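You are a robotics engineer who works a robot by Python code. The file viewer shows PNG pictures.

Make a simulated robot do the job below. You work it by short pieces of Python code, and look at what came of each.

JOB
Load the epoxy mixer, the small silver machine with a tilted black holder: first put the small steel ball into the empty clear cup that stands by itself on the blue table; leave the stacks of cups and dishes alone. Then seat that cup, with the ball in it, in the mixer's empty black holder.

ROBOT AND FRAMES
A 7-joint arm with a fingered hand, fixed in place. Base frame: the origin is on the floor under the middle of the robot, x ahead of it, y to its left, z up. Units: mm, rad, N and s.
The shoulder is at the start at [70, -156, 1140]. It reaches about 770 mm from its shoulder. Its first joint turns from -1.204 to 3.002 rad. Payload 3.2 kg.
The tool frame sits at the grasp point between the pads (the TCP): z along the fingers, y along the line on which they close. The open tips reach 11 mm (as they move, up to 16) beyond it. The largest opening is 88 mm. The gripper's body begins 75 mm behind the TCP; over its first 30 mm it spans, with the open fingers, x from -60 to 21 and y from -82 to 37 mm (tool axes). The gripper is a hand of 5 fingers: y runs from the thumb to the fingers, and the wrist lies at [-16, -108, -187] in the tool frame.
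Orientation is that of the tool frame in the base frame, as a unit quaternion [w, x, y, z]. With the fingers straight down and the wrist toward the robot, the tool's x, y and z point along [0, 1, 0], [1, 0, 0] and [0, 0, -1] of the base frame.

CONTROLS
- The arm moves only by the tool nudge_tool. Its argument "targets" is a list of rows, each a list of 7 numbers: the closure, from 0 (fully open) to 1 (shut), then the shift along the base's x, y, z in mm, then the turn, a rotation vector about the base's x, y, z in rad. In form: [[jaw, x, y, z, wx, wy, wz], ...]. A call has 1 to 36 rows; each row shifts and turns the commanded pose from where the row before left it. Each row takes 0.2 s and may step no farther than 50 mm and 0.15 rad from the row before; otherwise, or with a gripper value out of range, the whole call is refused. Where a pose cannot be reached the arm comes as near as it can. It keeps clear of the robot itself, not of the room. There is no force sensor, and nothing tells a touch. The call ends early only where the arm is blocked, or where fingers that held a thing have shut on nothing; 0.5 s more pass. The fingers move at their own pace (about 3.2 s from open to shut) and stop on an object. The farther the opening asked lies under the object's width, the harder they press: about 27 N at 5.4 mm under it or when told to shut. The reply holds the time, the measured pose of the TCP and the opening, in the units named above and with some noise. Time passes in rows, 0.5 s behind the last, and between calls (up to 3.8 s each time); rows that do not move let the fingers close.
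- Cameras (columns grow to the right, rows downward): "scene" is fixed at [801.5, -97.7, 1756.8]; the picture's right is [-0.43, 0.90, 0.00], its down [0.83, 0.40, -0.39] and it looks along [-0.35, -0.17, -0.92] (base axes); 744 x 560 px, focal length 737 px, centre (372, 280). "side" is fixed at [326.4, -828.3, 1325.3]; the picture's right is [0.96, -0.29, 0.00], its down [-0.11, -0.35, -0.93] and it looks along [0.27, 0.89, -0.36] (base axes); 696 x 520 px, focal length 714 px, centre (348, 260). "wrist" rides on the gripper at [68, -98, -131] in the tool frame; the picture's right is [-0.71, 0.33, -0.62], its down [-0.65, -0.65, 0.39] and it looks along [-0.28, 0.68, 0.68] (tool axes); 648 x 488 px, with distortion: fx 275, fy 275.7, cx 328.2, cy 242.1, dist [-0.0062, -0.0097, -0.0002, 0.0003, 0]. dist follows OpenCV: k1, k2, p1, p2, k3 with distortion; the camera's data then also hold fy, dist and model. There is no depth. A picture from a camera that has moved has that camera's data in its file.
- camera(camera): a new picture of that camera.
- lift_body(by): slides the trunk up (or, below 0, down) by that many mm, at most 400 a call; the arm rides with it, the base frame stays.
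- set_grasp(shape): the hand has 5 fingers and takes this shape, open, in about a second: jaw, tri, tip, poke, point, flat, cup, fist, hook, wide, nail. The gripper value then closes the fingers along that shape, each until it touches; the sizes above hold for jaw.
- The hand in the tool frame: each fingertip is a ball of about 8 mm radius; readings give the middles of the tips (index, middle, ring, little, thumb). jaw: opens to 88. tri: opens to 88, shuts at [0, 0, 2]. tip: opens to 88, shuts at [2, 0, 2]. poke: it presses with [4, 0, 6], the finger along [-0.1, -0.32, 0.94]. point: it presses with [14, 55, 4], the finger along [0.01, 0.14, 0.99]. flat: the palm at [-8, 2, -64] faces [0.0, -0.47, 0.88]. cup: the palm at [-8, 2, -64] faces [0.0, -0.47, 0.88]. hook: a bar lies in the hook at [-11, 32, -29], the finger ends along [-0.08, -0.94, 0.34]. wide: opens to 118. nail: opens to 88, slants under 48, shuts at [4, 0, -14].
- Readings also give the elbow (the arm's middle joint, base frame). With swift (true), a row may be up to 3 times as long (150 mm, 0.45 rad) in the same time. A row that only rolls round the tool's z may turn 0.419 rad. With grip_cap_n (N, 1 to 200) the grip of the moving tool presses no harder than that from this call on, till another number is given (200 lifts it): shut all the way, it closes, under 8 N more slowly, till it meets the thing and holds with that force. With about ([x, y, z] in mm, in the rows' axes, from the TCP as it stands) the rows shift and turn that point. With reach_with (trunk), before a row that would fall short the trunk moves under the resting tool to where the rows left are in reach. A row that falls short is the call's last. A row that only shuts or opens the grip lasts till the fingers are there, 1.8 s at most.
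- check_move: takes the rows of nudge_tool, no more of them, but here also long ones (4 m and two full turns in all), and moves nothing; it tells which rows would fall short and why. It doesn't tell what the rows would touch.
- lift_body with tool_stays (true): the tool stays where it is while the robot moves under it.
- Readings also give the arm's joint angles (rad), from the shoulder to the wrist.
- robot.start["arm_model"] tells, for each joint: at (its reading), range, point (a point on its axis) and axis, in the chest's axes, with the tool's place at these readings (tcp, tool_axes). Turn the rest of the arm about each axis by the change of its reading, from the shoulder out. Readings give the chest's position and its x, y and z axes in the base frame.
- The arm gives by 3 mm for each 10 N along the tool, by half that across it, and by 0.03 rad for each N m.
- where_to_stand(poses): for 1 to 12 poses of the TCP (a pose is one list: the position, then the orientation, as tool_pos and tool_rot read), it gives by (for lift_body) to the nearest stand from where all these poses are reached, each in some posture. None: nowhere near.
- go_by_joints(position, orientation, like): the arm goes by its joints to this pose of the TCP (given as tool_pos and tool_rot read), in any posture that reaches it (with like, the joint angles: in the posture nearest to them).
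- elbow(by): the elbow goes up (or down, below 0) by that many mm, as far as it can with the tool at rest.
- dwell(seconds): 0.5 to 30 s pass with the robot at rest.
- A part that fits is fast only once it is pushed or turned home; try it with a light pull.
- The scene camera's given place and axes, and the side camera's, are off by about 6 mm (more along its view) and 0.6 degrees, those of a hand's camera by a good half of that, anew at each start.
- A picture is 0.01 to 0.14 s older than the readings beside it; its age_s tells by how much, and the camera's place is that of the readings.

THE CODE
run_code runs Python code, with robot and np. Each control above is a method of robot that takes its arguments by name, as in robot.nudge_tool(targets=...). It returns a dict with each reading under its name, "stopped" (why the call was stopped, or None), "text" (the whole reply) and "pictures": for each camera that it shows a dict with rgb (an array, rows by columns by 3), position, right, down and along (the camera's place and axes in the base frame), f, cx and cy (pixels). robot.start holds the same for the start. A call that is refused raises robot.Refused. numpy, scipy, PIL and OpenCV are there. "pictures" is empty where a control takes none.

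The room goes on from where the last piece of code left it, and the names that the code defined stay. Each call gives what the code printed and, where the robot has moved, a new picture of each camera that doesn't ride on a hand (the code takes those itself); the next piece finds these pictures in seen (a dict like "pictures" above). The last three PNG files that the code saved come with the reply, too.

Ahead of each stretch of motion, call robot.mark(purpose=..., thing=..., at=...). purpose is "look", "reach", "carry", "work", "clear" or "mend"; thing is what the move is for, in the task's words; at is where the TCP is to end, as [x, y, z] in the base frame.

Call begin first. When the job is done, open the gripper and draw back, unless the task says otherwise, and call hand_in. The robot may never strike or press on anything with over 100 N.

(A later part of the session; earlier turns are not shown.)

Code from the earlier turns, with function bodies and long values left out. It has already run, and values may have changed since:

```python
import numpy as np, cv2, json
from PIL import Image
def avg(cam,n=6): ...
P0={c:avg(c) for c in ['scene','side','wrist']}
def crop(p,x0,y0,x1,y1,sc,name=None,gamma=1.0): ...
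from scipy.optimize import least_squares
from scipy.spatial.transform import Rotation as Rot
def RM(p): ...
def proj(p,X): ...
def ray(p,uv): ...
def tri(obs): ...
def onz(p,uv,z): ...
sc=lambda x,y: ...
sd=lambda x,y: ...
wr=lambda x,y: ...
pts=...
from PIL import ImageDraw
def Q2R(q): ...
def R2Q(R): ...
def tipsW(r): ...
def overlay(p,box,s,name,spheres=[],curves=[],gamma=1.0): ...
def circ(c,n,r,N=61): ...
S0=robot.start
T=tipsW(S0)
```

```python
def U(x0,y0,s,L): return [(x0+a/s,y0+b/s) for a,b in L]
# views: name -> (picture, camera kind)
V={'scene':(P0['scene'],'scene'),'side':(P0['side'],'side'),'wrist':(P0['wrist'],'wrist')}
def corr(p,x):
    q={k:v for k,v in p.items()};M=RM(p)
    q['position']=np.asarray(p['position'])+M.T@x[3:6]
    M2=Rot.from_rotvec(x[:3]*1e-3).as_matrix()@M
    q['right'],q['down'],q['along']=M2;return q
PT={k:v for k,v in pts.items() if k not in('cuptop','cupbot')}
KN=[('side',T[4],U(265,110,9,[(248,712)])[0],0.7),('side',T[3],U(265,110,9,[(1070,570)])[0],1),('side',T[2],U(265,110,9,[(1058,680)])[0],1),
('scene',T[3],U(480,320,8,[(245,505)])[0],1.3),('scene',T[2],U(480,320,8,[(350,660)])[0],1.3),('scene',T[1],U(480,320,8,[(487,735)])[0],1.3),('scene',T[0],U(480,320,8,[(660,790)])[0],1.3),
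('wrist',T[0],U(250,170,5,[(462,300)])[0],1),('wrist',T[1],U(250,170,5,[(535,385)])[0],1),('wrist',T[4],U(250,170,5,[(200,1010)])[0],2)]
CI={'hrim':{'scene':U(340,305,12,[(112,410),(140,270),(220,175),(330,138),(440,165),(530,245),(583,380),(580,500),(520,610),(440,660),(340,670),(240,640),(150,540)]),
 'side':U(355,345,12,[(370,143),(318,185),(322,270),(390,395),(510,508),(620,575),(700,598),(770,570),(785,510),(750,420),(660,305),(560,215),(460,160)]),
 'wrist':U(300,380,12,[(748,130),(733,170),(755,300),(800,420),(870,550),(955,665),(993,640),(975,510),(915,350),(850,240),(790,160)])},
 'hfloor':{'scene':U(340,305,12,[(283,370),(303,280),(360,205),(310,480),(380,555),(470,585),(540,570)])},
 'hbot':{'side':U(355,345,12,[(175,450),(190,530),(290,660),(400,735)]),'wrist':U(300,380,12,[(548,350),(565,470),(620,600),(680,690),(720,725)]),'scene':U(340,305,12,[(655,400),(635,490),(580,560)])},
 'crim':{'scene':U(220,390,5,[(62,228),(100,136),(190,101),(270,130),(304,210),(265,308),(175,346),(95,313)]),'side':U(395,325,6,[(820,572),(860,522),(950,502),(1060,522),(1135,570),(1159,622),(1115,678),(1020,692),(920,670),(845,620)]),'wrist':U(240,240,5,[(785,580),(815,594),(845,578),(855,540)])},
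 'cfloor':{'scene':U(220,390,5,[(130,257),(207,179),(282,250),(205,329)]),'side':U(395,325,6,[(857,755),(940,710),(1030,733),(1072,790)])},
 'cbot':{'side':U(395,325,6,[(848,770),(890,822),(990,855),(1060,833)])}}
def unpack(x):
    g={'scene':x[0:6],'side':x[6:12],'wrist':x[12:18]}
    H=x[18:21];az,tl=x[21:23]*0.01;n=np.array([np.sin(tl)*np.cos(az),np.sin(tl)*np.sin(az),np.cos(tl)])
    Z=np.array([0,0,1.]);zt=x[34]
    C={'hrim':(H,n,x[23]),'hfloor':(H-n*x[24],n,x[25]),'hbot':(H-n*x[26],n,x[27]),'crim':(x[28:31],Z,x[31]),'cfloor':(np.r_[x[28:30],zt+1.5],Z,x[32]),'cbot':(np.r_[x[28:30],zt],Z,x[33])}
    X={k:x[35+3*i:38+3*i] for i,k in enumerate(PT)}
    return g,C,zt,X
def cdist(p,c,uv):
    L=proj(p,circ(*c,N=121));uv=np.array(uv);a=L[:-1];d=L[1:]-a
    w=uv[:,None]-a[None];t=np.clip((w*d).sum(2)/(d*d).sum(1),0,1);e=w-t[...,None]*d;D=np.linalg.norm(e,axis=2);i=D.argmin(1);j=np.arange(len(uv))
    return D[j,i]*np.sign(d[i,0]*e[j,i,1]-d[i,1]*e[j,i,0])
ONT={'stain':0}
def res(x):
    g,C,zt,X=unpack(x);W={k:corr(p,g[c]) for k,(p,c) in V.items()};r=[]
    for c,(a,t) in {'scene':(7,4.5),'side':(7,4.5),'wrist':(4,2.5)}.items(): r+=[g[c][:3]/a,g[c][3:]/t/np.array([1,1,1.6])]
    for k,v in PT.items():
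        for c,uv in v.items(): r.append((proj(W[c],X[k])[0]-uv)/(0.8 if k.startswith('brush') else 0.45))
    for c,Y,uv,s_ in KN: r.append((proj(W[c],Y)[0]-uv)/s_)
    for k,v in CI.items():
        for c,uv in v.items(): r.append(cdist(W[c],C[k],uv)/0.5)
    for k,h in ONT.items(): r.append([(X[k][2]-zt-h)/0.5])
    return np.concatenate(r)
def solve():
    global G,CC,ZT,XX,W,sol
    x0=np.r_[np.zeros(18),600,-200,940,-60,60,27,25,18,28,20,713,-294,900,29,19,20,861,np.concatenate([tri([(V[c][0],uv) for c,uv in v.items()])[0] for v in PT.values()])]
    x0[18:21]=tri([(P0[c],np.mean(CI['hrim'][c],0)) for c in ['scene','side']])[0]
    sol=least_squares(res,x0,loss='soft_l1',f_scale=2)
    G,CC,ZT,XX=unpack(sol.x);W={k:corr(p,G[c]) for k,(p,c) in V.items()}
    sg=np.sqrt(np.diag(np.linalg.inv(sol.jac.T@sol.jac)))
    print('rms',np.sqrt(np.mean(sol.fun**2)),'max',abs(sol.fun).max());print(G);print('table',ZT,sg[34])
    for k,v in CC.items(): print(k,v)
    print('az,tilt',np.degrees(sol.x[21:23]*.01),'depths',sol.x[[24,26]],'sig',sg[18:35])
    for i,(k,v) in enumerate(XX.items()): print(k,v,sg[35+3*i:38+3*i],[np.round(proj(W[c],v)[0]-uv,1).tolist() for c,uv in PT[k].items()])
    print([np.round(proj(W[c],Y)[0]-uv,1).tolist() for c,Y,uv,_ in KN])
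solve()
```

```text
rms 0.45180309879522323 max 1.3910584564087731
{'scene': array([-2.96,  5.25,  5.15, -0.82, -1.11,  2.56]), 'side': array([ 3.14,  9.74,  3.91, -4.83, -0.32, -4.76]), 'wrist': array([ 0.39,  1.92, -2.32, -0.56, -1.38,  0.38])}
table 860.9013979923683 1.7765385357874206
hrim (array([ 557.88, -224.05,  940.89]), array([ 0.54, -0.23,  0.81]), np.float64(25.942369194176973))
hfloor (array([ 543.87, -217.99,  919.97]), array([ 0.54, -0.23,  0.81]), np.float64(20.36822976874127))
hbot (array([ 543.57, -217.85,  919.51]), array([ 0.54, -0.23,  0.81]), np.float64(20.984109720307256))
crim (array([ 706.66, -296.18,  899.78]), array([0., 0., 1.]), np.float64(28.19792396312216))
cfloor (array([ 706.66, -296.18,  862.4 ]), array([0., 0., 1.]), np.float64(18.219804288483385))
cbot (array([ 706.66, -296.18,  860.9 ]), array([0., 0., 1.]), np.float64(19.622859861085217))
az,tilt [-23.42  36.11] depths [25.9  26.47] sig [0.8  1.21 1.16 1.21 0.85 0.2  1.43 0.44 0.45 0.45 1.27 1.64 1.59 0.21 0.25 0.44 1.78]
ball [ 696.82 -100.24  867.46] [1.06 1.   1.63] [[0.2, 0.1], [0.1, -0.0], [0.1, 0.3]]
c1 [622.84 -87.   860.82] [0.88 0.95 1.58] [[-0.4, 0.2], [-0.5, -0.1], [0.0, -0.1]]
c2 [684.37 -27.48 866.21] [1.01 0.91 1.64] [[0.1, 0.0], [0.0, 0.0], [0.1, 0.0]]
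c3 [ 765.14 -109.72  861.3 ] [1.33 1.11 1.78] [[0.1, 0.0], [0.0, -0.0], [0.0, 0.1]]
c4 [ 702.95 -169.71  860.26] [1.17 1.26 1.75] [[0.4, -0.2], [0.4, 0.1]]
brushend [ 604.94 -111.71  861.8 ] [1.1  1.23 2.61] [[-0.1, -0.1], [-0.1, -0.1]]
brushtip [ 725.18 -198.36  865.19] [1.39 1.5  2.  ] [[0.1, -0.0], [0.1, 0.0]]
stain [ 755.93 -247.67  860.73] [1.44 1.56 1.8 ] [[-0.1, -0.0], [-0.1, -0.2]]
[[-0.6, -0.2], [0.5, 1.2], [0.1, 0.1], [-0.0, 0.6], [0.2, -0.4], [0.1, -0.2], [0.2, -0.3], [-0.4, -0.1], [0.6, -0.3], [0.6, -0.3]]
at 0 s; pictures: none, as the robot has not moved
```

```python
for k,a,b in [('stack top',(334,279.5),(375,431.5)),('syr blue',(290,203),(366,396.5)),('syr red',(268,185),(367,422.5))]:
    print(k,*tri([(W['scene'],a),(W['side'],b)]))
print('dish',*tri([(W['wrist'],(302,215)),(W['side'],(495,306))]))
print('switch',*tri([(W['wrist'],(331.5,442.5)),(W['scene'],(398.5,325))]))
R0=np.array([[0,1,0],[1,0,0],[0,0,-1.]]).T
def Rz(a): return Rot.from_euler('z',a,degrees=True).as_matrix()
n=CC['hrim'][1];H=CC['hrim'][0]
def Rtilt(n):
    ax=np.cross([0,0,1],n);return Rot.from_rotvec(ax/np.linalg.norm(ax)*np.arccos(n[2])).as_matrix()
def rowsfor(p,R,L):
    out=[]
    for j,q,Q in L:
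        out.append([float(j)]+list(map(float,np.array(q)-p))+list(map(float,Rot.from_matrix(Q@R.T).as_rotvec())));p=np.array(q,float);R=Q
    return out
for yaw in [0,-10,-20]:
    L=[(0.7,[697,-100,930],R0),(0.7,[697,-100,872],R0),(0.7,[697,-100,940],R0),(0.7,[707,-296,940],Rz(yaw)@R0),(0.7,[707,-296,895],Rz(yaw)@R0),(0.7,[690,-285,990],Rz(yaw)@R0),(0.7,H+60*n,Rtilt(n)@Rz(yaw)@R0),(0.7,H+10*n,Rtilt(n)@Rz(yaw)@R0)]
    print(yaw,robot.check_move(targets=rowsfor(np.array(S0['tool_pos']),Q2R(S0['tool_rot']),L))['text'])
    print(robot.where_to_stand(poses=[list(map(float,q))+list(map(float,R2Q(Q))) for j,q,Q in L])['text'])
```

```text
stack top [ 505.3  -297.03  931.18] [array([-0.,  0.]), array([-0., -0.])]
syr blue [ 473.55 -364.99 1016.48] [array([-0.1,  0.1]), array([-0.2, -0.1])]
syr red [ 463.55 -399.11 1016.21] [array([ 0., -0.]), array([0.1, 0. ])]
dish [775.98 -19.45 899.21] [array([ 0.1, -0.1]), array([-0.1,  0.1])]
switch [ 514.37 -205.34  903.39] [array([-0.1, -0.3]), array([-0.1, -0.3])]
0 every row is in reach
fingertips at the last pose, as now bent (base frame): [[605.0, -214.0, 925.0], [603.0, -232.0, 917.0], [603.0, -250.0, 916.0], [609.0, -272.0, 930.0], [516.0, -229.0, 977.0]]
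by: None
-10 every row is in reach
fingertips at the last pose, as now bent (base frame): [[605.0, -223.0, 923.0], [600.0, -240.0, 916.0], [598.0, -259.0, 917.0], [601.0, -280.0, 933.0], [517.0, -220.0, 978.0]]
by: None
-20 every row is in reach
fingertips at the last pose, as now bent (base frame): [[603.0, -231.0, 921.0], [596.0, -249.0, 916.0], [591.0, -266.0, 919.0], [592.0, -286.0, 937.0], [520.0, -212.0, 979.0]]
by: None
at 0 s; pictures: scene, side
```

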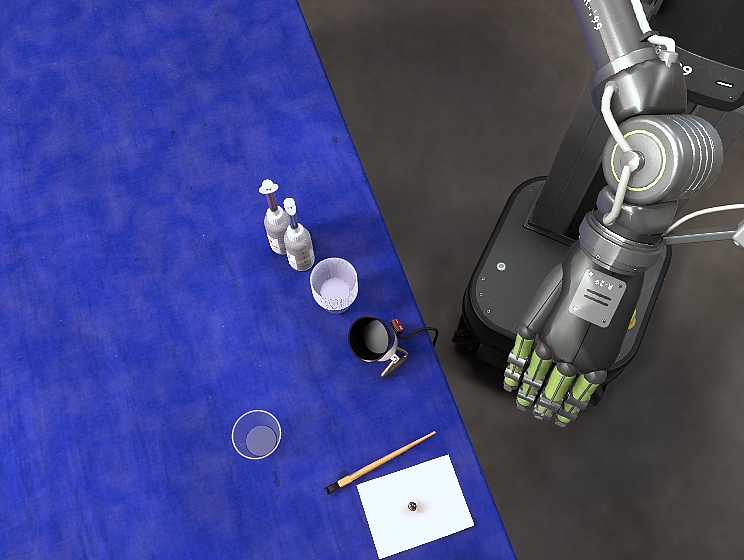

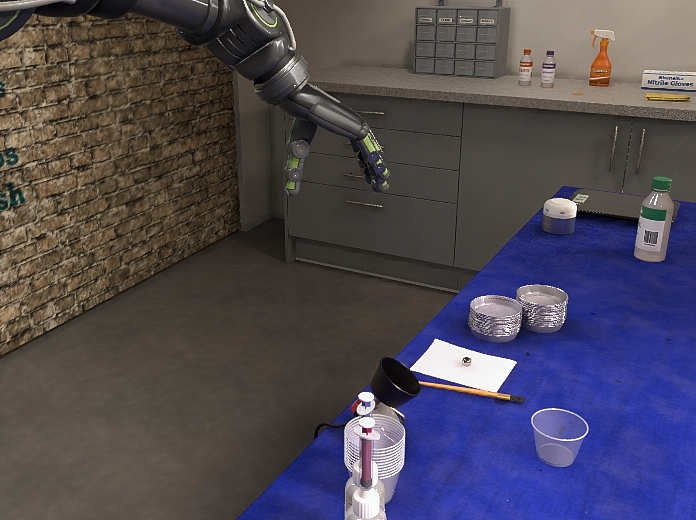

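```python
from scipy.spatial.transform import Slerp
CMD={'p':np.array(S0['tool_pos'],float),'R':Q2R(S0['tool_rot']),'j':0.0}
def ease(t): return 0.5-0.5*np.cos(np.pi*t)
def line(p,R=None,j=None,N=8,via=None):
    R=CMD['R'] if R is None else R;j=CMD['j'] if j is None else j;p=np.array(p,float)
    sl=Slerp([0,1],Rot.from_matrix([CMD['R'],R]));L=[]
    cp=[CMD['p']]+[np.array(v,float) for v in (via or [])]+[p]
    for i in range(1,N+1):
        t=ease(i/N);b=list(cp)
        while len(b)>1: b=[(1-t)*u+t*v for u,v in zip(b,b[1:])]
        L.append((CMD['j']+(j-CMD['j'])*i/N,b[0],sl(min(t,1)).as_matrix()))
    return L
LOG=[]
def run(L,**kw):
    global last
    last=robot.nudge_tool(targets=rowsfor(CMD['p'],CMD['R'],L),**kw)
    CMD.update(j=L[-1][0],p=np.array(L[-1][1],float),R=L[-1][2]);LOG.append((dict(CMD),last))
    print(last['text']);print('err',np.array(last['tool_pos'])-CMD['p'],1000*Rot.from_matrix(Q2R(last['tool_rot'])@CMD['R'].T).as_rotvec())
    return last
robot.mark(purpose='reach',thing='small steel ball',at=[695,-100,873])
r=robot.set_grasp(shape='tri');print(r['text']);TRI0=r
run(line([695,-100,925],R0,0.68,N=12,via=[[680,-92,1010]]))
P1={c:avg(c,4) for c in ['scene','side','wrist']};S1=last
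T1=tipsW(S1)
sp=[(t,8) for t in T1]+[(XX['ball'],6.2)]
overlay(corr(P1['wrist'],G['wrist']),(0,0,648,488),2,'a.png',sp)
overlay(corr(P1['side'],G['side']),(390,250,540,400),7,'b.png',sp,gamma=0.7)
```

```text
time: 0.9
tool_pos: [545.2, -19.2, 1094.5]
tool_rot: [-0.001, 0.707, 0.707, 0.001]
finger_gap: 88.2
shape: tri
fingertips: [[10.6, 49.8, -0.7], [-10.7, 51.6, 2.8], [-27.3, -5.6, -44.3], [-41.8, -8.2, -47.1], [-0.2, -53.7, 1.9]]
joint angles: [2.62, 0.367, 0.733, 1.686, -1.18, -0.892, 1.016]
elbow: [208.9, -226.6, 1340.3]
trunk travel left (down, up): [-766.0, 74.0]
chest position: [1.7, -1.7, 1141.5]
chest axes: [[1.0, 0.0, -0.0007], [0.0, 1.0, 0.0008], [0.0007, -0.0008, 1.0]]
time: 4.5
tool_pos: [693.8, -97.9, 925.8]
tool_rot: [-0.001, 0.707, 0.707, 0.001]
finger_gap: 28.7
shape: tri
fingertips: [[8.9, 22.0, 2.5], [-9.3, 21.0, 2.8], [-29.0, -3.9, -47.5], [-42.1, -7.5, -52.8], [1.0, -22.0, 2.3]]
joint angles: [1.918, 0.257, 0.679, 0.942, -1.162, -0.632, 0.618]
elbow: [309.9, -202.6, 1203.4]
joints allow a turn about the tool's z of: [0.698, -0.698]
trunk travel left (down, up): [-766.0, 74.0]
chest position: [1.2, -1.9, 1140.8]
chest axes: [[1.0, 0.0, -0.0013], [0.0, 1.0, 0.0009], [0.0013, -0.0009, 1.0]]
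err [-1.2  2.1  0.8] [2.83 0.   0.  ]
at 5 s; pictures: scene, side, a.png, b.png
```

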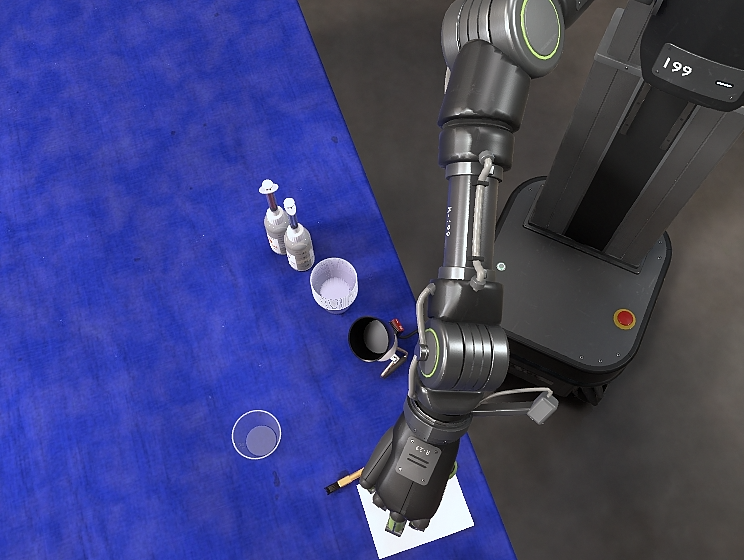

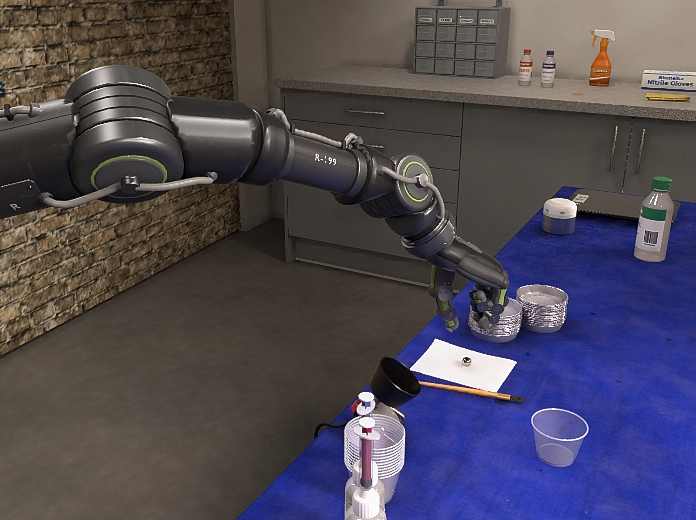

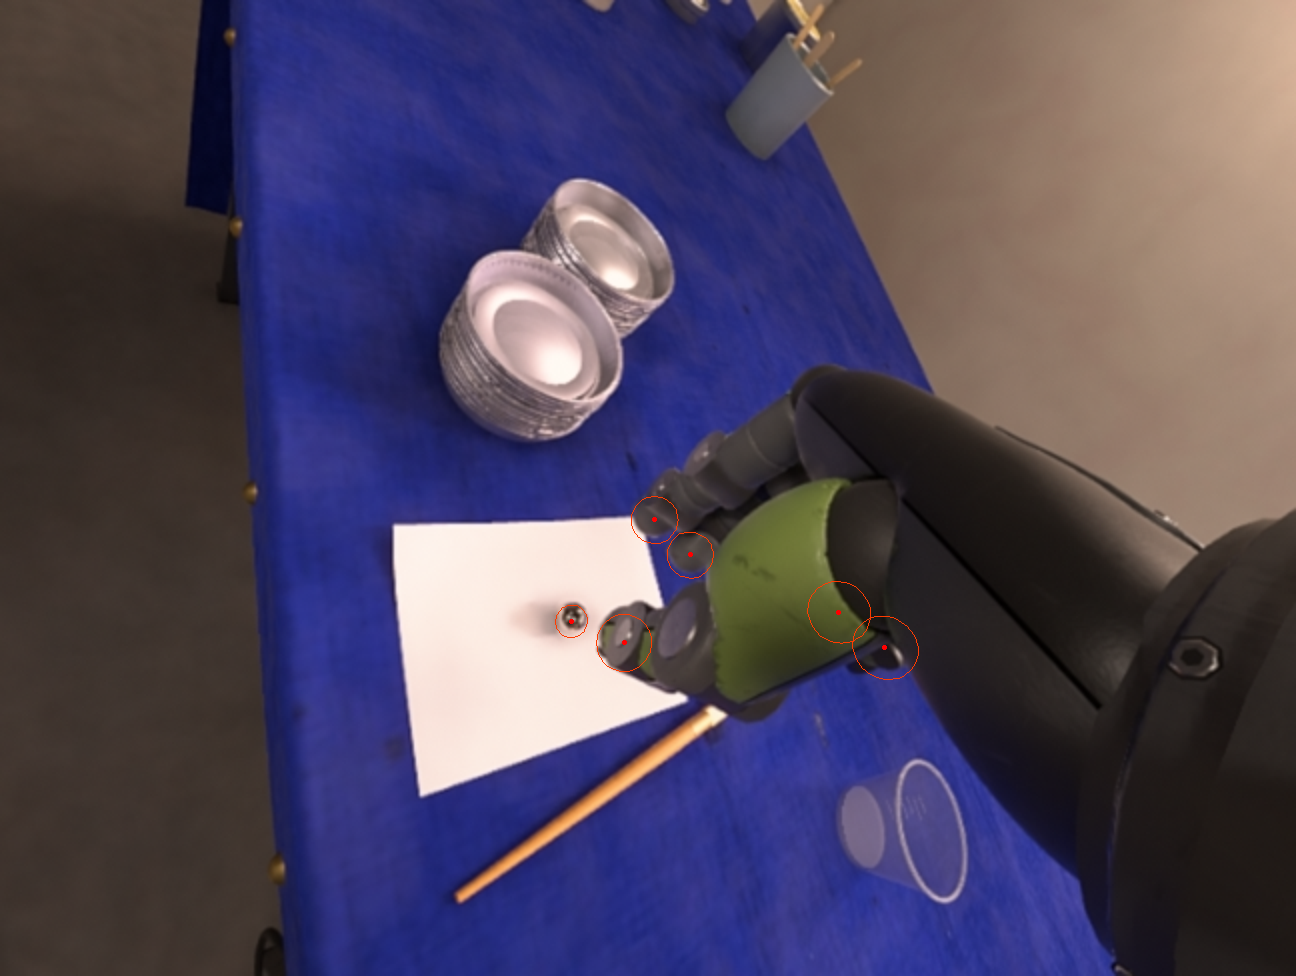

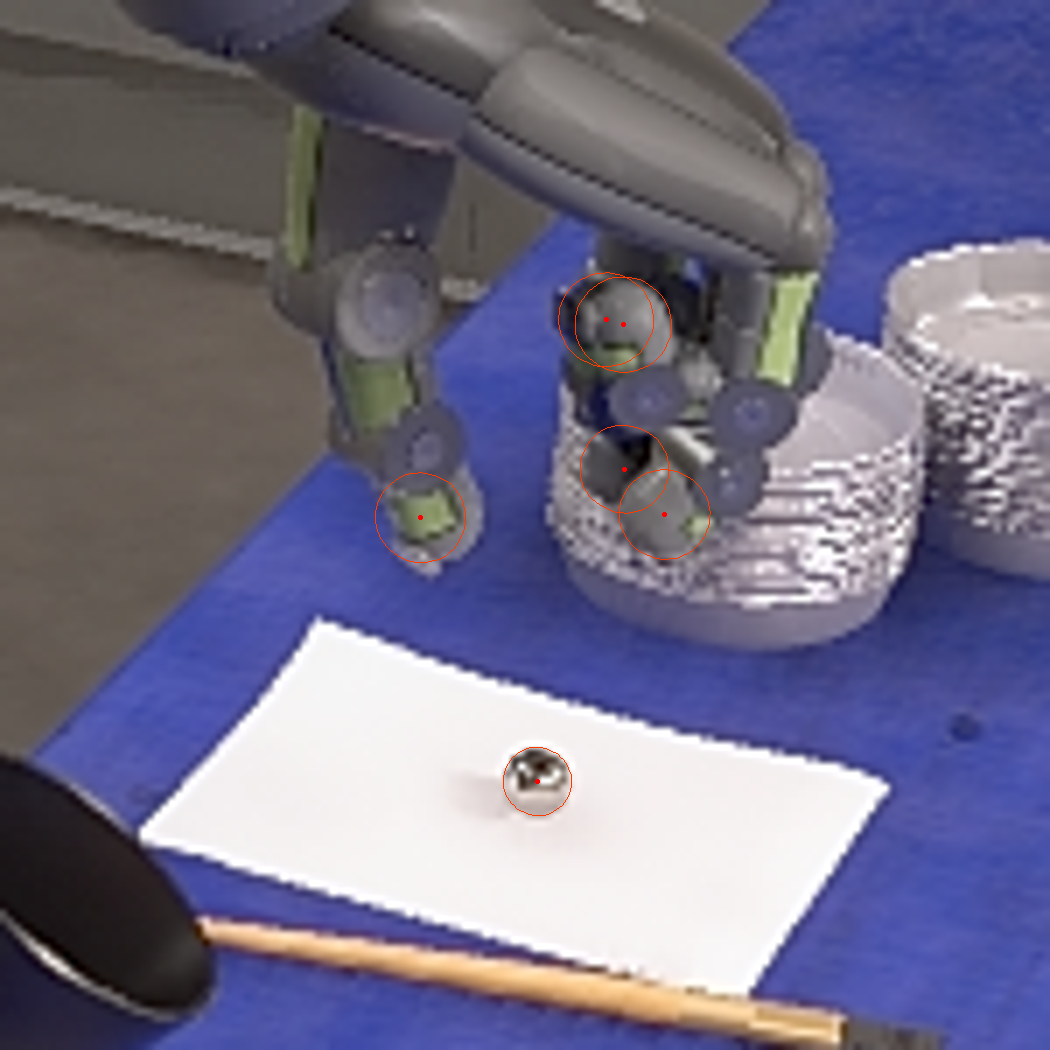

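```python
crop(P1['wrist'],185,235,375,460,6,'a.png',0.8)
crop(P1['wrist'],395,345,495,460,10,'b.png',0.8)
im=Image.new('RGB',(1500,500))
im.paste(crop(P1['wrist'],274,297,299,322,20),(0,0));im.paste(crop(P0['side'],454,349,479,374,20),(500,0));im.paste(crop(P0['scene'],400,494,425,519,20),(1000,0));im.save('c.png')
def toolfrom(p):
    M0=RM(P0['wrist'])@Q2R(S0['tool_rot']);c0=Q2R(S0['tool_rot']).T@(P0['wrist']['position']-np.array(S0['tool_pos']))
    R=RM(p).T@M0;return p['position']-R@c0,R
print(toolfrom(P1['wrist']))
for i in range(4): print(robot.camera(camera='wrist')['pictures']['wrist']['position'])
```

```text
(array([695.01, -96.39, 926.58]), array([[ 0.,  1.,  0.],
       [ 1., -0.,  0.],
       [ 0.,  0., -1.]]))
[ 595.4  -30.8 1056.7]
[ 595.4  -30.8 1056.7]
[ 595.4  -30.8 1056.7]
[ 595.4  -30.8 1056.7]
at 5 s; pictures: a.png, b.png, c.png
```

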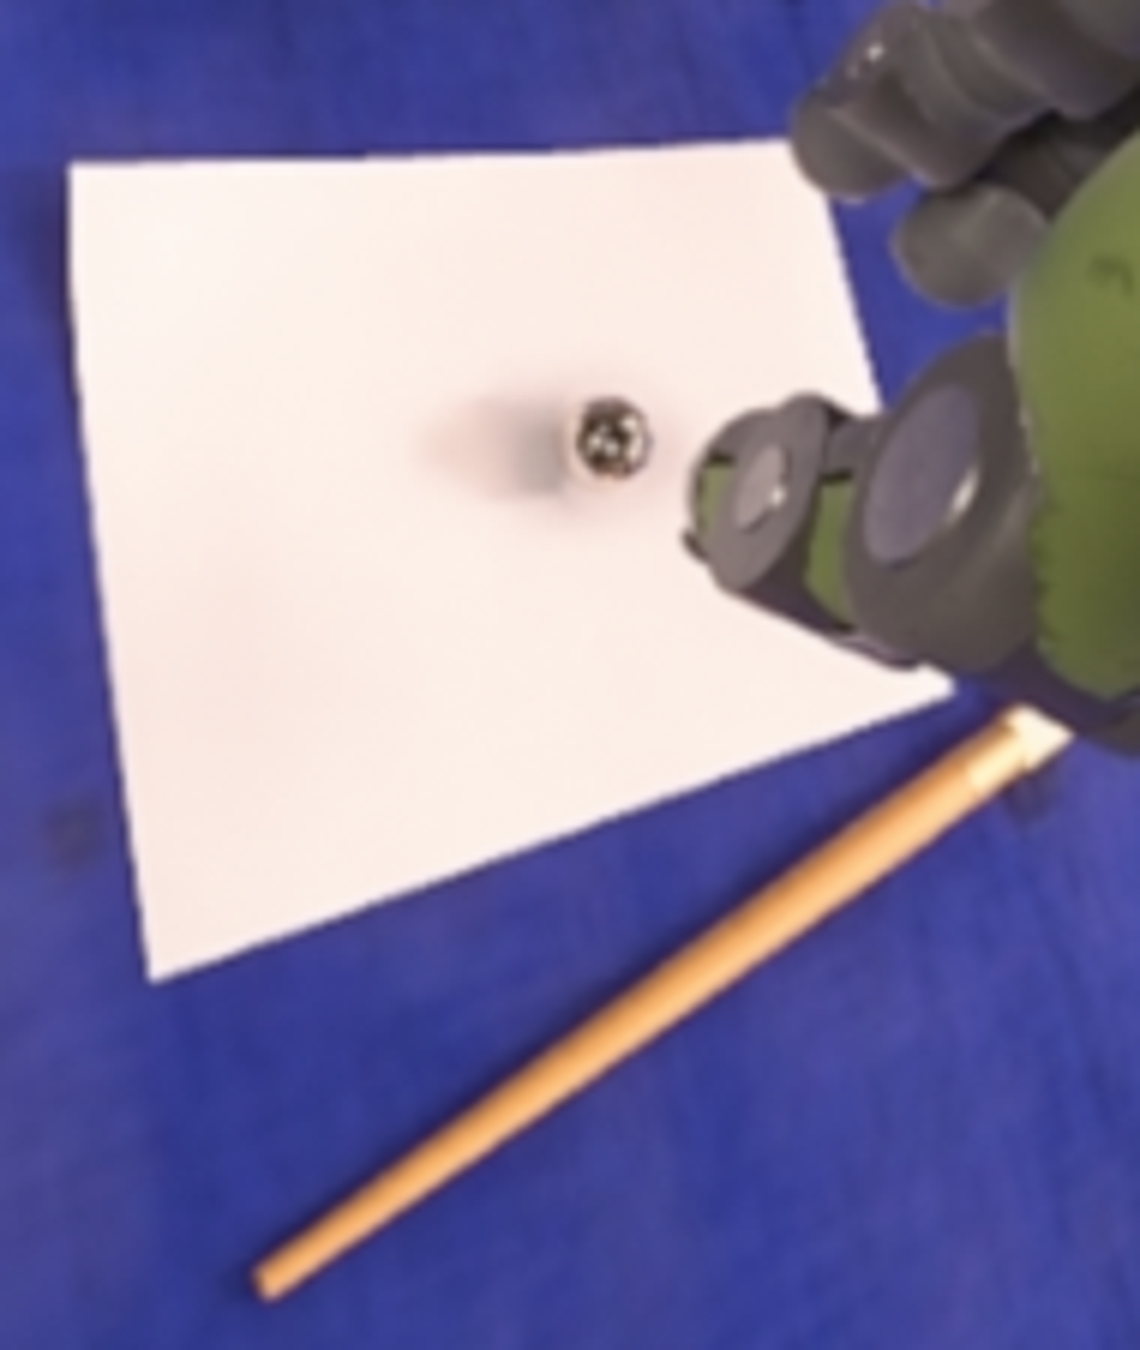

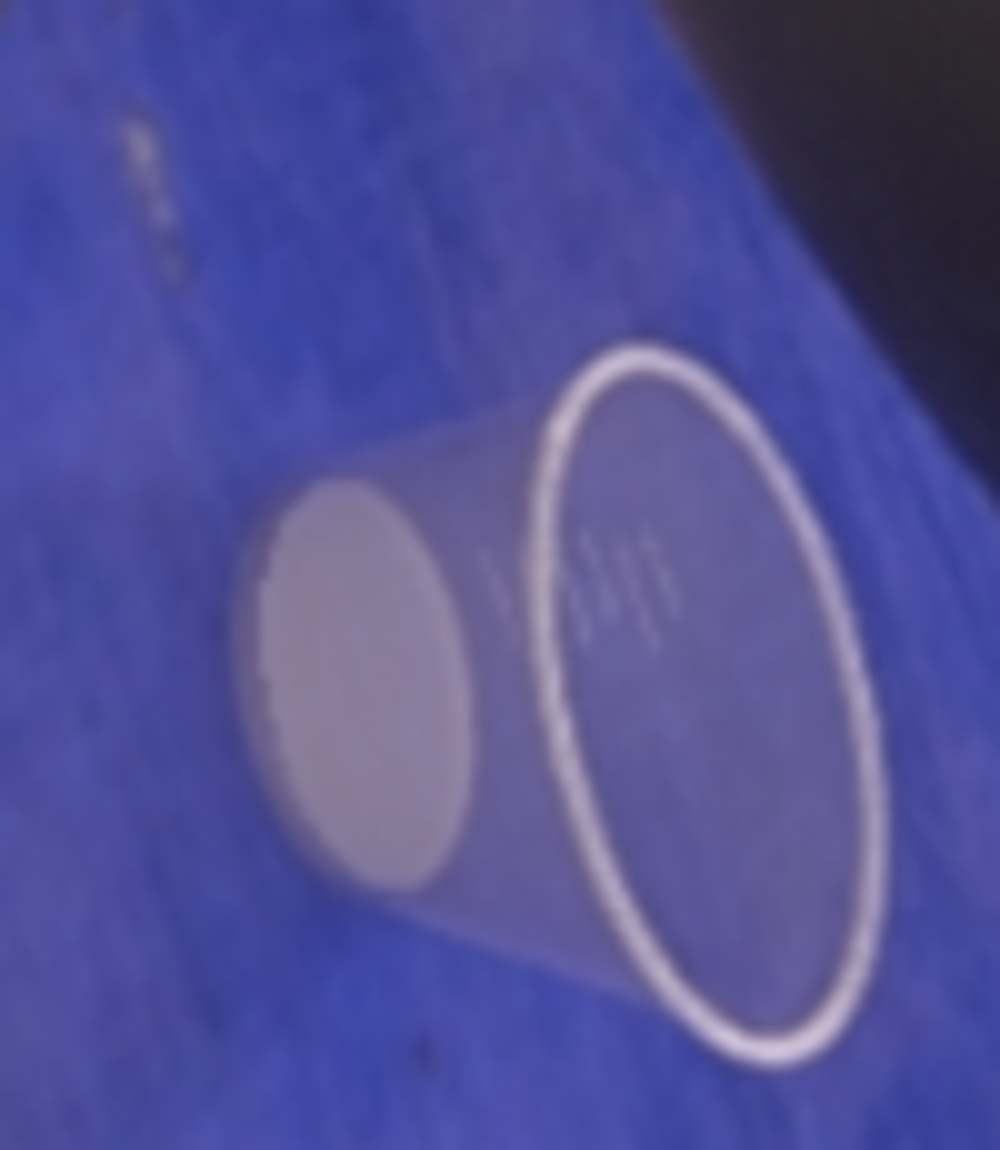

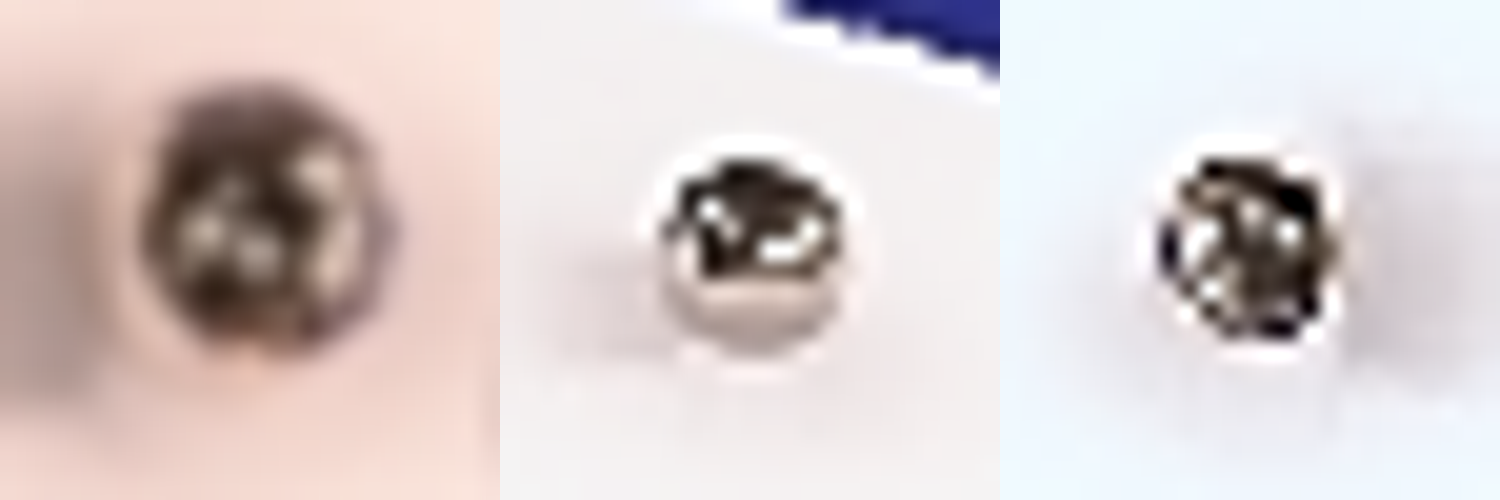

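```python
print(1000*Rot.from_matrix(toolfrom(P1['wrist'])[1]@R0.T).as_rotvec(), Q2R(S0['tool_rot']).T@(P0['wrist']['position']-np.array(S0['tool_pos'])))
print(S0['pictures']['wrist']['position'],P0['wrist']['position'],P1['wrist']['position'])
V['w1']=(P1['wrist'],'wrist')
w1=lambda x,y:(185+x/6,235+y/6)
PT['ball'].update(w1=(286.3,308.7),wrist=(308.0,285.0),scene=(412.8,506.6),side=(466.6,361.8))
PT['c1']['w1']=w1(151,985);PT['c2']['w1']=w1(69,161);PT['c4']['w1']=w1(956,693);PT['brushend']['w1']=w1(262,1288)
PT['stain2']=dict(scene=sc(1185,377),w1=w1(73,832));ONT['stain2']=0
PT['dot']=dict(scene=sc(202,122),w1=(395+42.3,345+104.8),side=sd(874,871));ONT['dot']=0
PT['dot2']=dict(w1=(631/2,461/2),side=sd(797,173));ONT['dot2']=0
CI['crim']['w1']=U(395,345,10,[(635,357),(565,420),(541,560),(552,720),(610,905),(690,1018),(770,1053),(845,990),(876,830),(858,680),(805,520),(720,395)])
CI['cfloor']['w1']=U(395,345,10,[(340,478),(258,600),(300,810),(395,890),(474,730),(430,550)])
CI['cbot']['w1']=U(395,345,10,[(232,600),(240,720),(290,840)])
KN+=[('w1',T1[0],w1(848,145),1),('w1',T1[1],w1(960,248),1),('side',T1[4],U(390,250,7,[(432,517)])[0],1),('side',T1[1],U(390,250,7,[(664,514)])[0],1),('side',T1[0],U(390,250,7,[(624,467)])[0],1)]
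solve()
```

```text
[ 4.97 -0.18 -1.73] [  66.07  -99.7  -129.81]
[ 445.2   46.5 1224.1] [ 445.2   46.5 1224.1] [ 595.4  -30.8 1056.7]
rms 0.5536089046046803 max 1.9717796421413267
{'scene': array([-1.71,  4.5 ,  8.44, -1.93, -1.56,  1.94]), 'side': array([-0.28, 11.96,  5.43, -2.74,  2.5 , -5.24]), 'wrist': array([-3.64,  3.18, -0.89, -0.35, -0.07,  0.44])}
table 860.5780095943876 0.725224929785439
hrim (array([ 558.55, -224.04,  940.58]), array([ 0.54, -0.23,  0.81]), np.float64(25.962854224337438))
hfloor (array([ 544.5 , -217.93,  919.59]), array([ 0.54, -0.23,  0.81]), np.float64(20.383751801101386))
hbot (array([ 544.26, -217.83,  919.23]), array([ 0.54, -0.23,  0.81]), np.float64(21.02683087206434))
crim (array([ 707.67, -295.65,  899.3 ]), array([0., 0., 1.]), np.float64(28.149032052813716))
cfloor (array([ 707.67, -295.65,  862.08]), array([0., 0., 1.]), np.float64(18.242042288779192))
cbot (array([ 707.67, -295.65,  860.58]), array([0., 0., 1.]), np.float64(19.77766995185965))
az,tilt [-23.48  36.11] depths [25.98 26.42] sig [0.53 0.64 0.62 1.19 0.81 0.16 1.42 0.43 0.43 0.44 0.6  0.77 0.67 0.14 0.18 0.34 0.73]
ball [697.4  -99.57 867.84] [0.53 0.5  0.83] [[-0.3, -0.0], [0.2, -0.3], [0.6, -0.2], [-0.6, 0.2]]
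c1 [622.79 -86.5  860.91] [0.48 0.5  0.83] [[-0.2, -0.2], [-0.9, 0.0], [-0.2, -0.1], [0.2, -0.2]]
c2 [684.79 -26.5  866.64] [0.56 0.48 0.87] [[0.3, 0.2], [0.0, -0.1], [-0.0, -0.5], [0.1, 0.4]]
c3 [ 765.66 -108.85  861.53] [0.65 0.61 0.93] [[0.0, -0.0], [-0.0, 0.1], [0.1, -0.0]]
c4 [ 703.69 -169.39  860.87] [0.56 0.6  0.8 ] [[0.1, -0.4], [0.7, -0.2], [-0.3, 0.0]]
brushend [ 605.57 -111.52  862.32] [0.58 0.89 1.95] [[-0.3, -0.1], [0.2, -0.3], [-0.2, 0.0]]
brushtip [ 725.96 -197.63  865.16] [0.87 0.99 1.32] [[0.1, -0.0], [0.1, 0.0]]
stain [ 756.88 -246.86  860.48] [0.72 0.8  0.81] [[-0.1, 0.0], [-0.1, -0.1]]
stain2 [630.49 -71.32 860.5 ] [0.51 0.5  0.86] [[0.4, 0.2], [0.2, 0.2]]
dot [ 680.39 -312.22  860.03] [0.66 0.89 0.79] [[0.2, 0.2], [0.3, 0.3], [0.1, -0.2]]
dot2 [791.33 -90.73 860.4 ] [0.81 0.59 0.78] [[-0.0, 0.2], [0.1, -0.4]]
[[-0.6, -0.1], [0.4, 1.4], [0.1, 0.3], [0.1, 0.5], [0.3, -0.5], [0.1, -0.3], [0.2, -0.3], [-0.3, -0.8], [0.6, -0.8], [0.2, -1.6], [1.0, 0.0], [0.1, 0.4], [-1.8, 0.5], [-0.0, 0.5], [-0.0, 0.8]]
at 5 s; pictures: none, as the robot has not moved
```

```python
run(line([696.2,-101.3,873.2],R0,0.75,N=7))
P2={c:avg(c,4) for c in ['side','wrist']};S2=last
T2=tipsW(S2);print(T2,toolfrom(P2['wrist'])[0])
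sp=[(t,8) for t in T2[[0,1,4]]]+[(XX['ball'],6.3)]
overlay(corr(P2['wrist'],G['wrist']),(280,235,390,345),9,'a.png',sp,gamma=0.7)
overlay(corr(P2['side'],G['side']),(425,315,505,385),12,'b.png',sp,gamma=0.7)
```

```text
time: 6.2
tool_pos: [694.5, -102.6, 873.1]
tool_rot: [-0.002, 0.708, 0.706, 0.0]
finger_gap: 21.4
shape: tri
fingertips: [[8.8, 18.4, 2.7], [-8.8, 18.7, 4.0], [-29.0, -3.9, -47.5], [-42.1, -7.5, -52.8], [-0.9, -20.3, 3.1]]
joint angles: [1.803, 0.225, 0.639, 0.878, -1.166, -0.541, 0.634]
elbow: [315.0, -195.4, 1175.1]
joints allow a turn about the tool's z of: [0.698, -0.524]
trunk travel left (down, up): [-766.0, 74.0]
chest position: [1.3, -1.9, 1140.8]
chest axes: [[1.0, 0.0, -0.0013], [0.0, 1.0, 0.001], [0.0013, -0.001, 1.0]]
err [-1.7 -1.3 -0.1] [ 2.83  2.83 -2.83]
[[ 712.92  -93.84  870.37]
 [ 713.16 -111.44  869.02]
 [ 690.65 -131.72  920.53]
 [ 687.03 -144.83  925.8 ]
 [ 674.19 -103.43  870.05]] [ 695.44 -101.82  874.01]
at 6 s; pictures: scene, side, a.png, b.png
```

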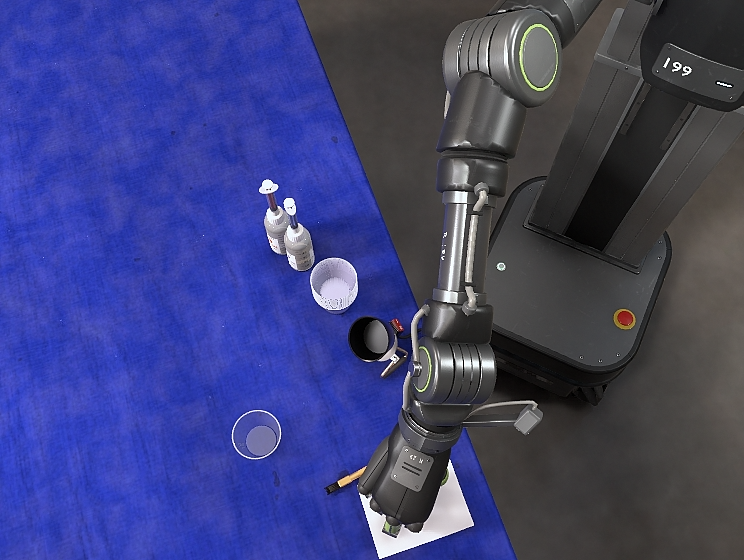

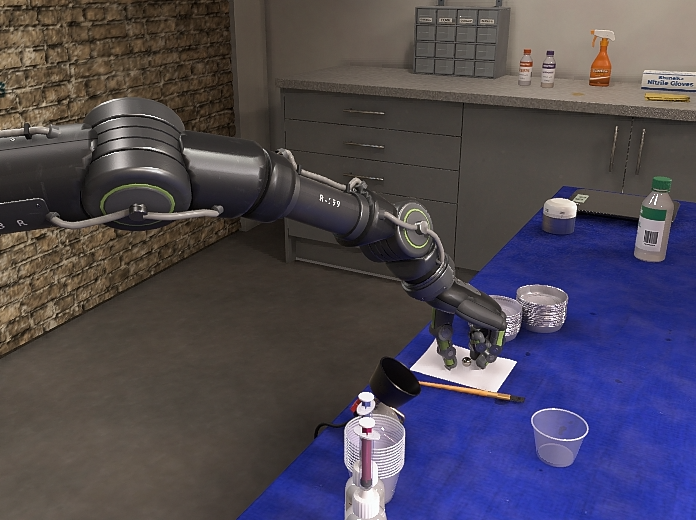

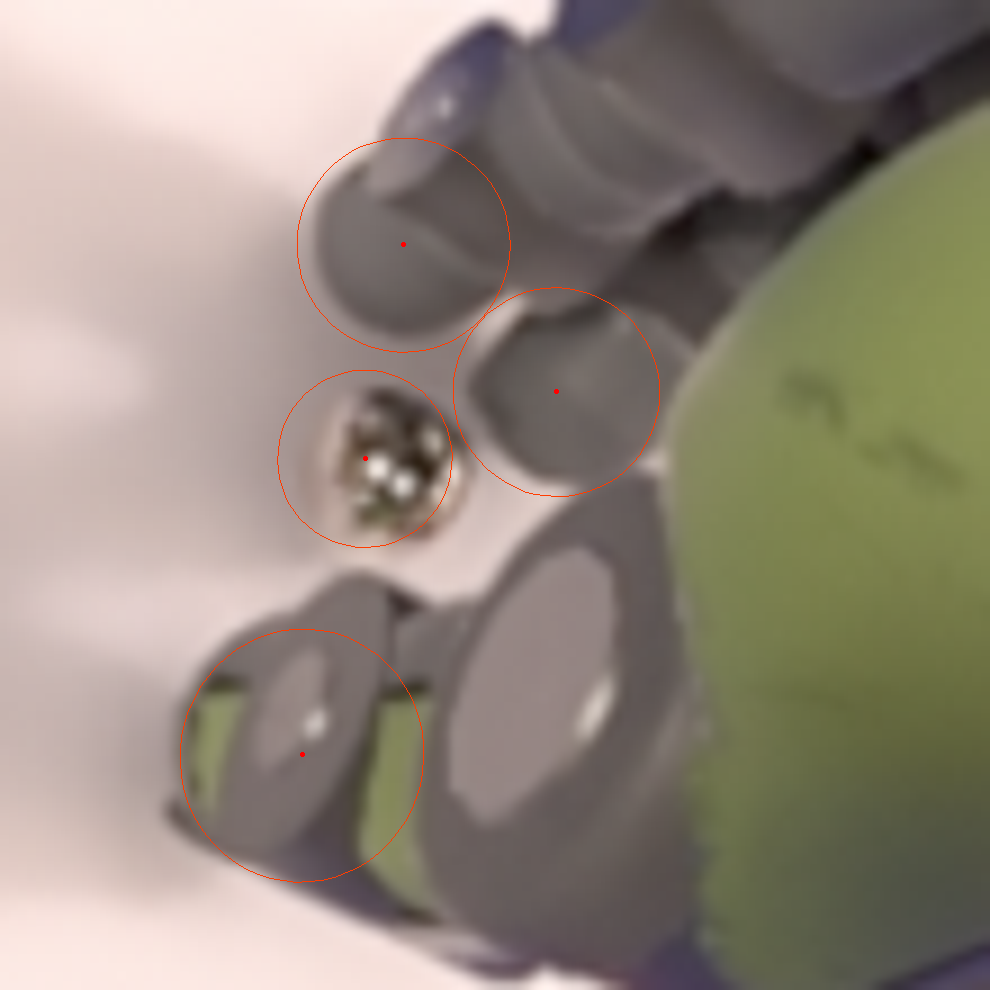

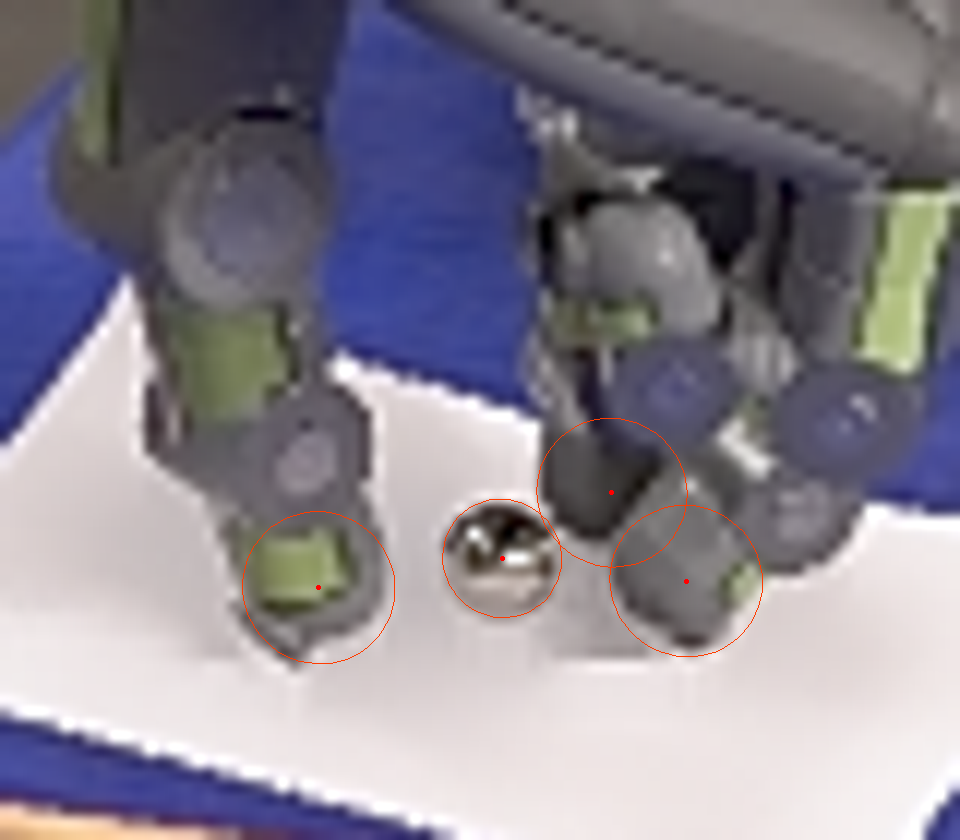

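```python
w=corr(P2['wrist'],G['wrist']);s_=corr(P2['side'],G['side'])
for k,a,b in [('index',(402,246),(603,475)),('middle',(565,392),(678,568)),('thumb',(300,735),(308,565)),('ball',(385,465),(502,559))]:
    print(k,*tri([(w,U(280,235,9,[a])[0]),(s_,U(425,315,12,[b])[0])]))
crop(P2['wrist'],295,250,355,310,16,'a.png',1.0)
crop(P2['side'],438,340,498,380,18,'b.png',1.3)
```

```text
index [711.78 -93.14 872.04] [array([ 0.4, -0.4]), array([-0.2,  0.2])]
middle [ 712.23 -111.22  870.67] [array([-0. ,  0.1]), array([ 0., -0.])]
thumb [ 673.8  -101.66  872.03] [array([-0.2,  0.3]), array([ 0.1, -0.1])]
ball [ 697.06 -100.74  868.68] [array([-0.3,  0.4]), array([ 0.2, -0.2])]
at 6 s; pictures: a.png, b.png
```

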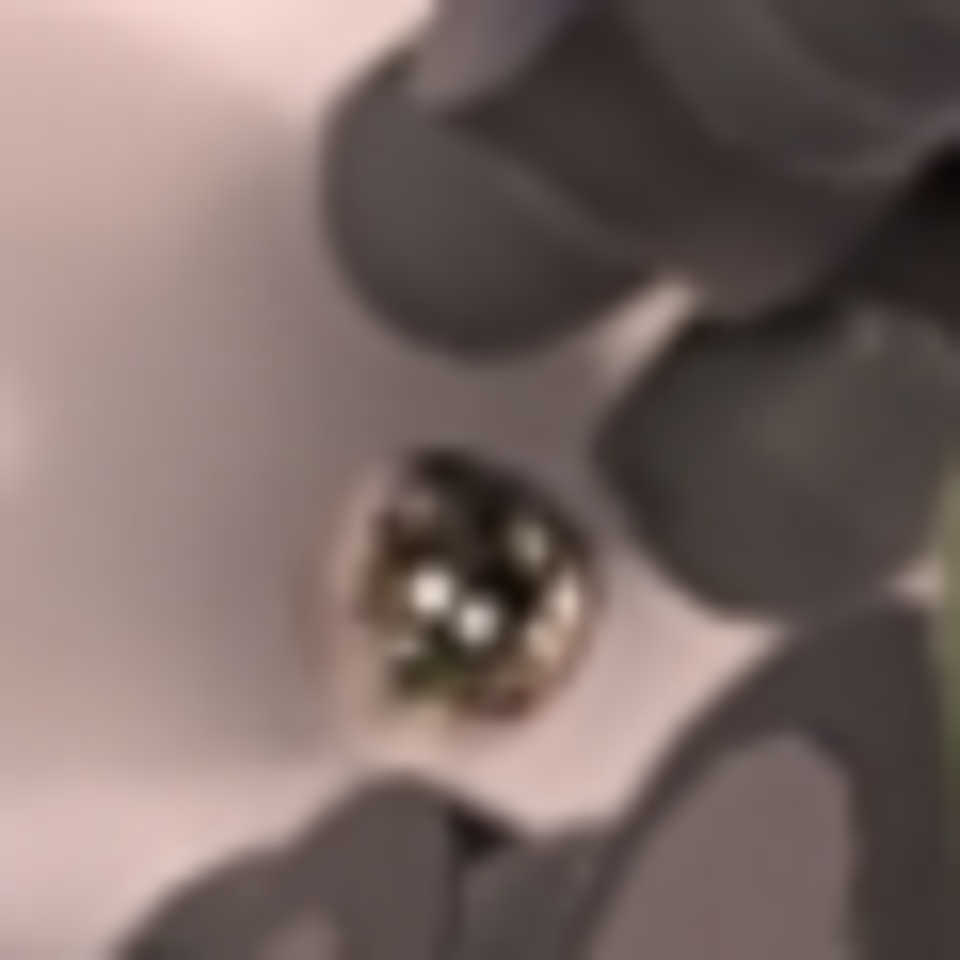

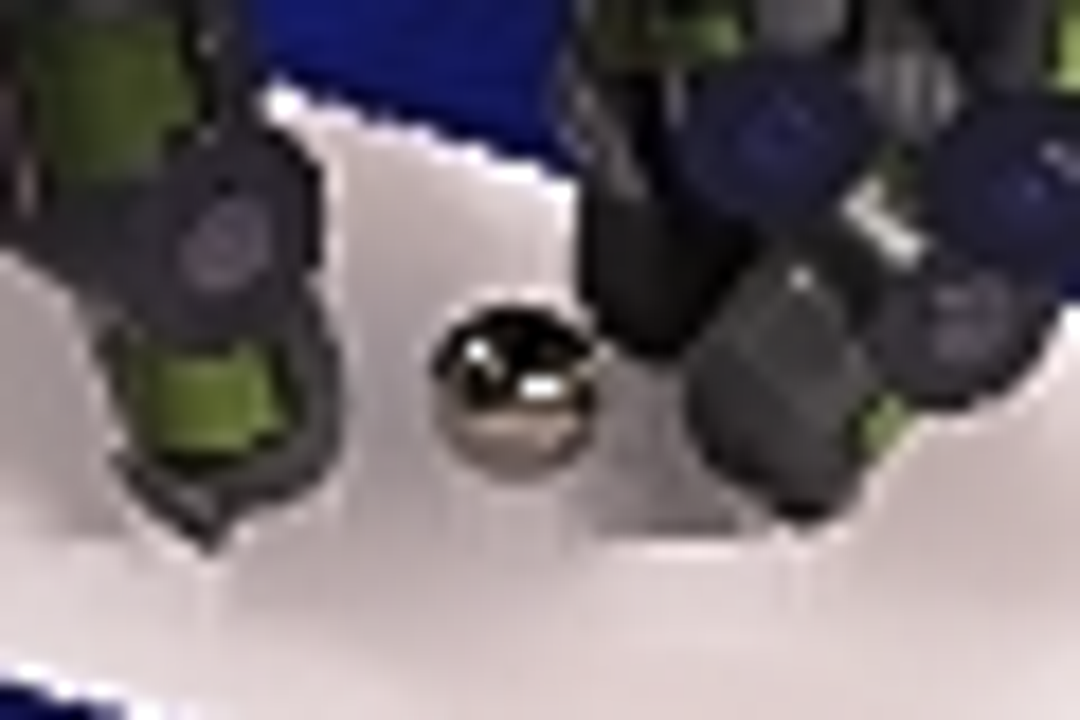

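```python
p=CMD['p']+[1.5,1.7,-0.3]
L=[(0.80,p,R0),(1.0,p,R0),(1.0,p,R0),(1.0,p,R0)]
run(L,grip_cap_n=5)
def look(n=3):
    return {c:avg(c,n) for c in ['side','wrist']}
P3=look()
crop(P3['wrist'],280,235,390,345,9,'a.png',0.8)
crop(P3['side'],425,315,505,385,12,'b.png',0.8)
```

```text
time: 8.5
tool_pos: [695.3, -99.0, 873.3]
tool_rot: [-0.001, 0.707, 0.707, 0.001]
finger_gap: 0.0
shape: tri
fingertips: [[7.9, -0.5, -2.1], [-10.3, 9.5, 3.1], [-28.0, -4.5, -52.2], [-42.2, -6.6, -57.6], [-0.2, -10.3, 2.7]]
joint angles: [1.792, 0.215, 0.644, 0.859, -1.159, -0.548, 0.625]
elbow: [314.0, -191.1, 1174.1]
joints allow a turn about the tool's z of: [0.698, -0.524]
trunk travel left (down, up): [-766.0, 74.0]
chest position: [0.9, -1.7, 1140.9]
chest axes: [[1.0, 0.0, -0.0009], [0.0, 1.0, 0.0008], [0.0009, -0.0008, 1.0]]
err [-2.4  0.6  0.4] [2.83 0.   0.  ]
at 9 s; pictures: scene, side, a.png, b.png
```

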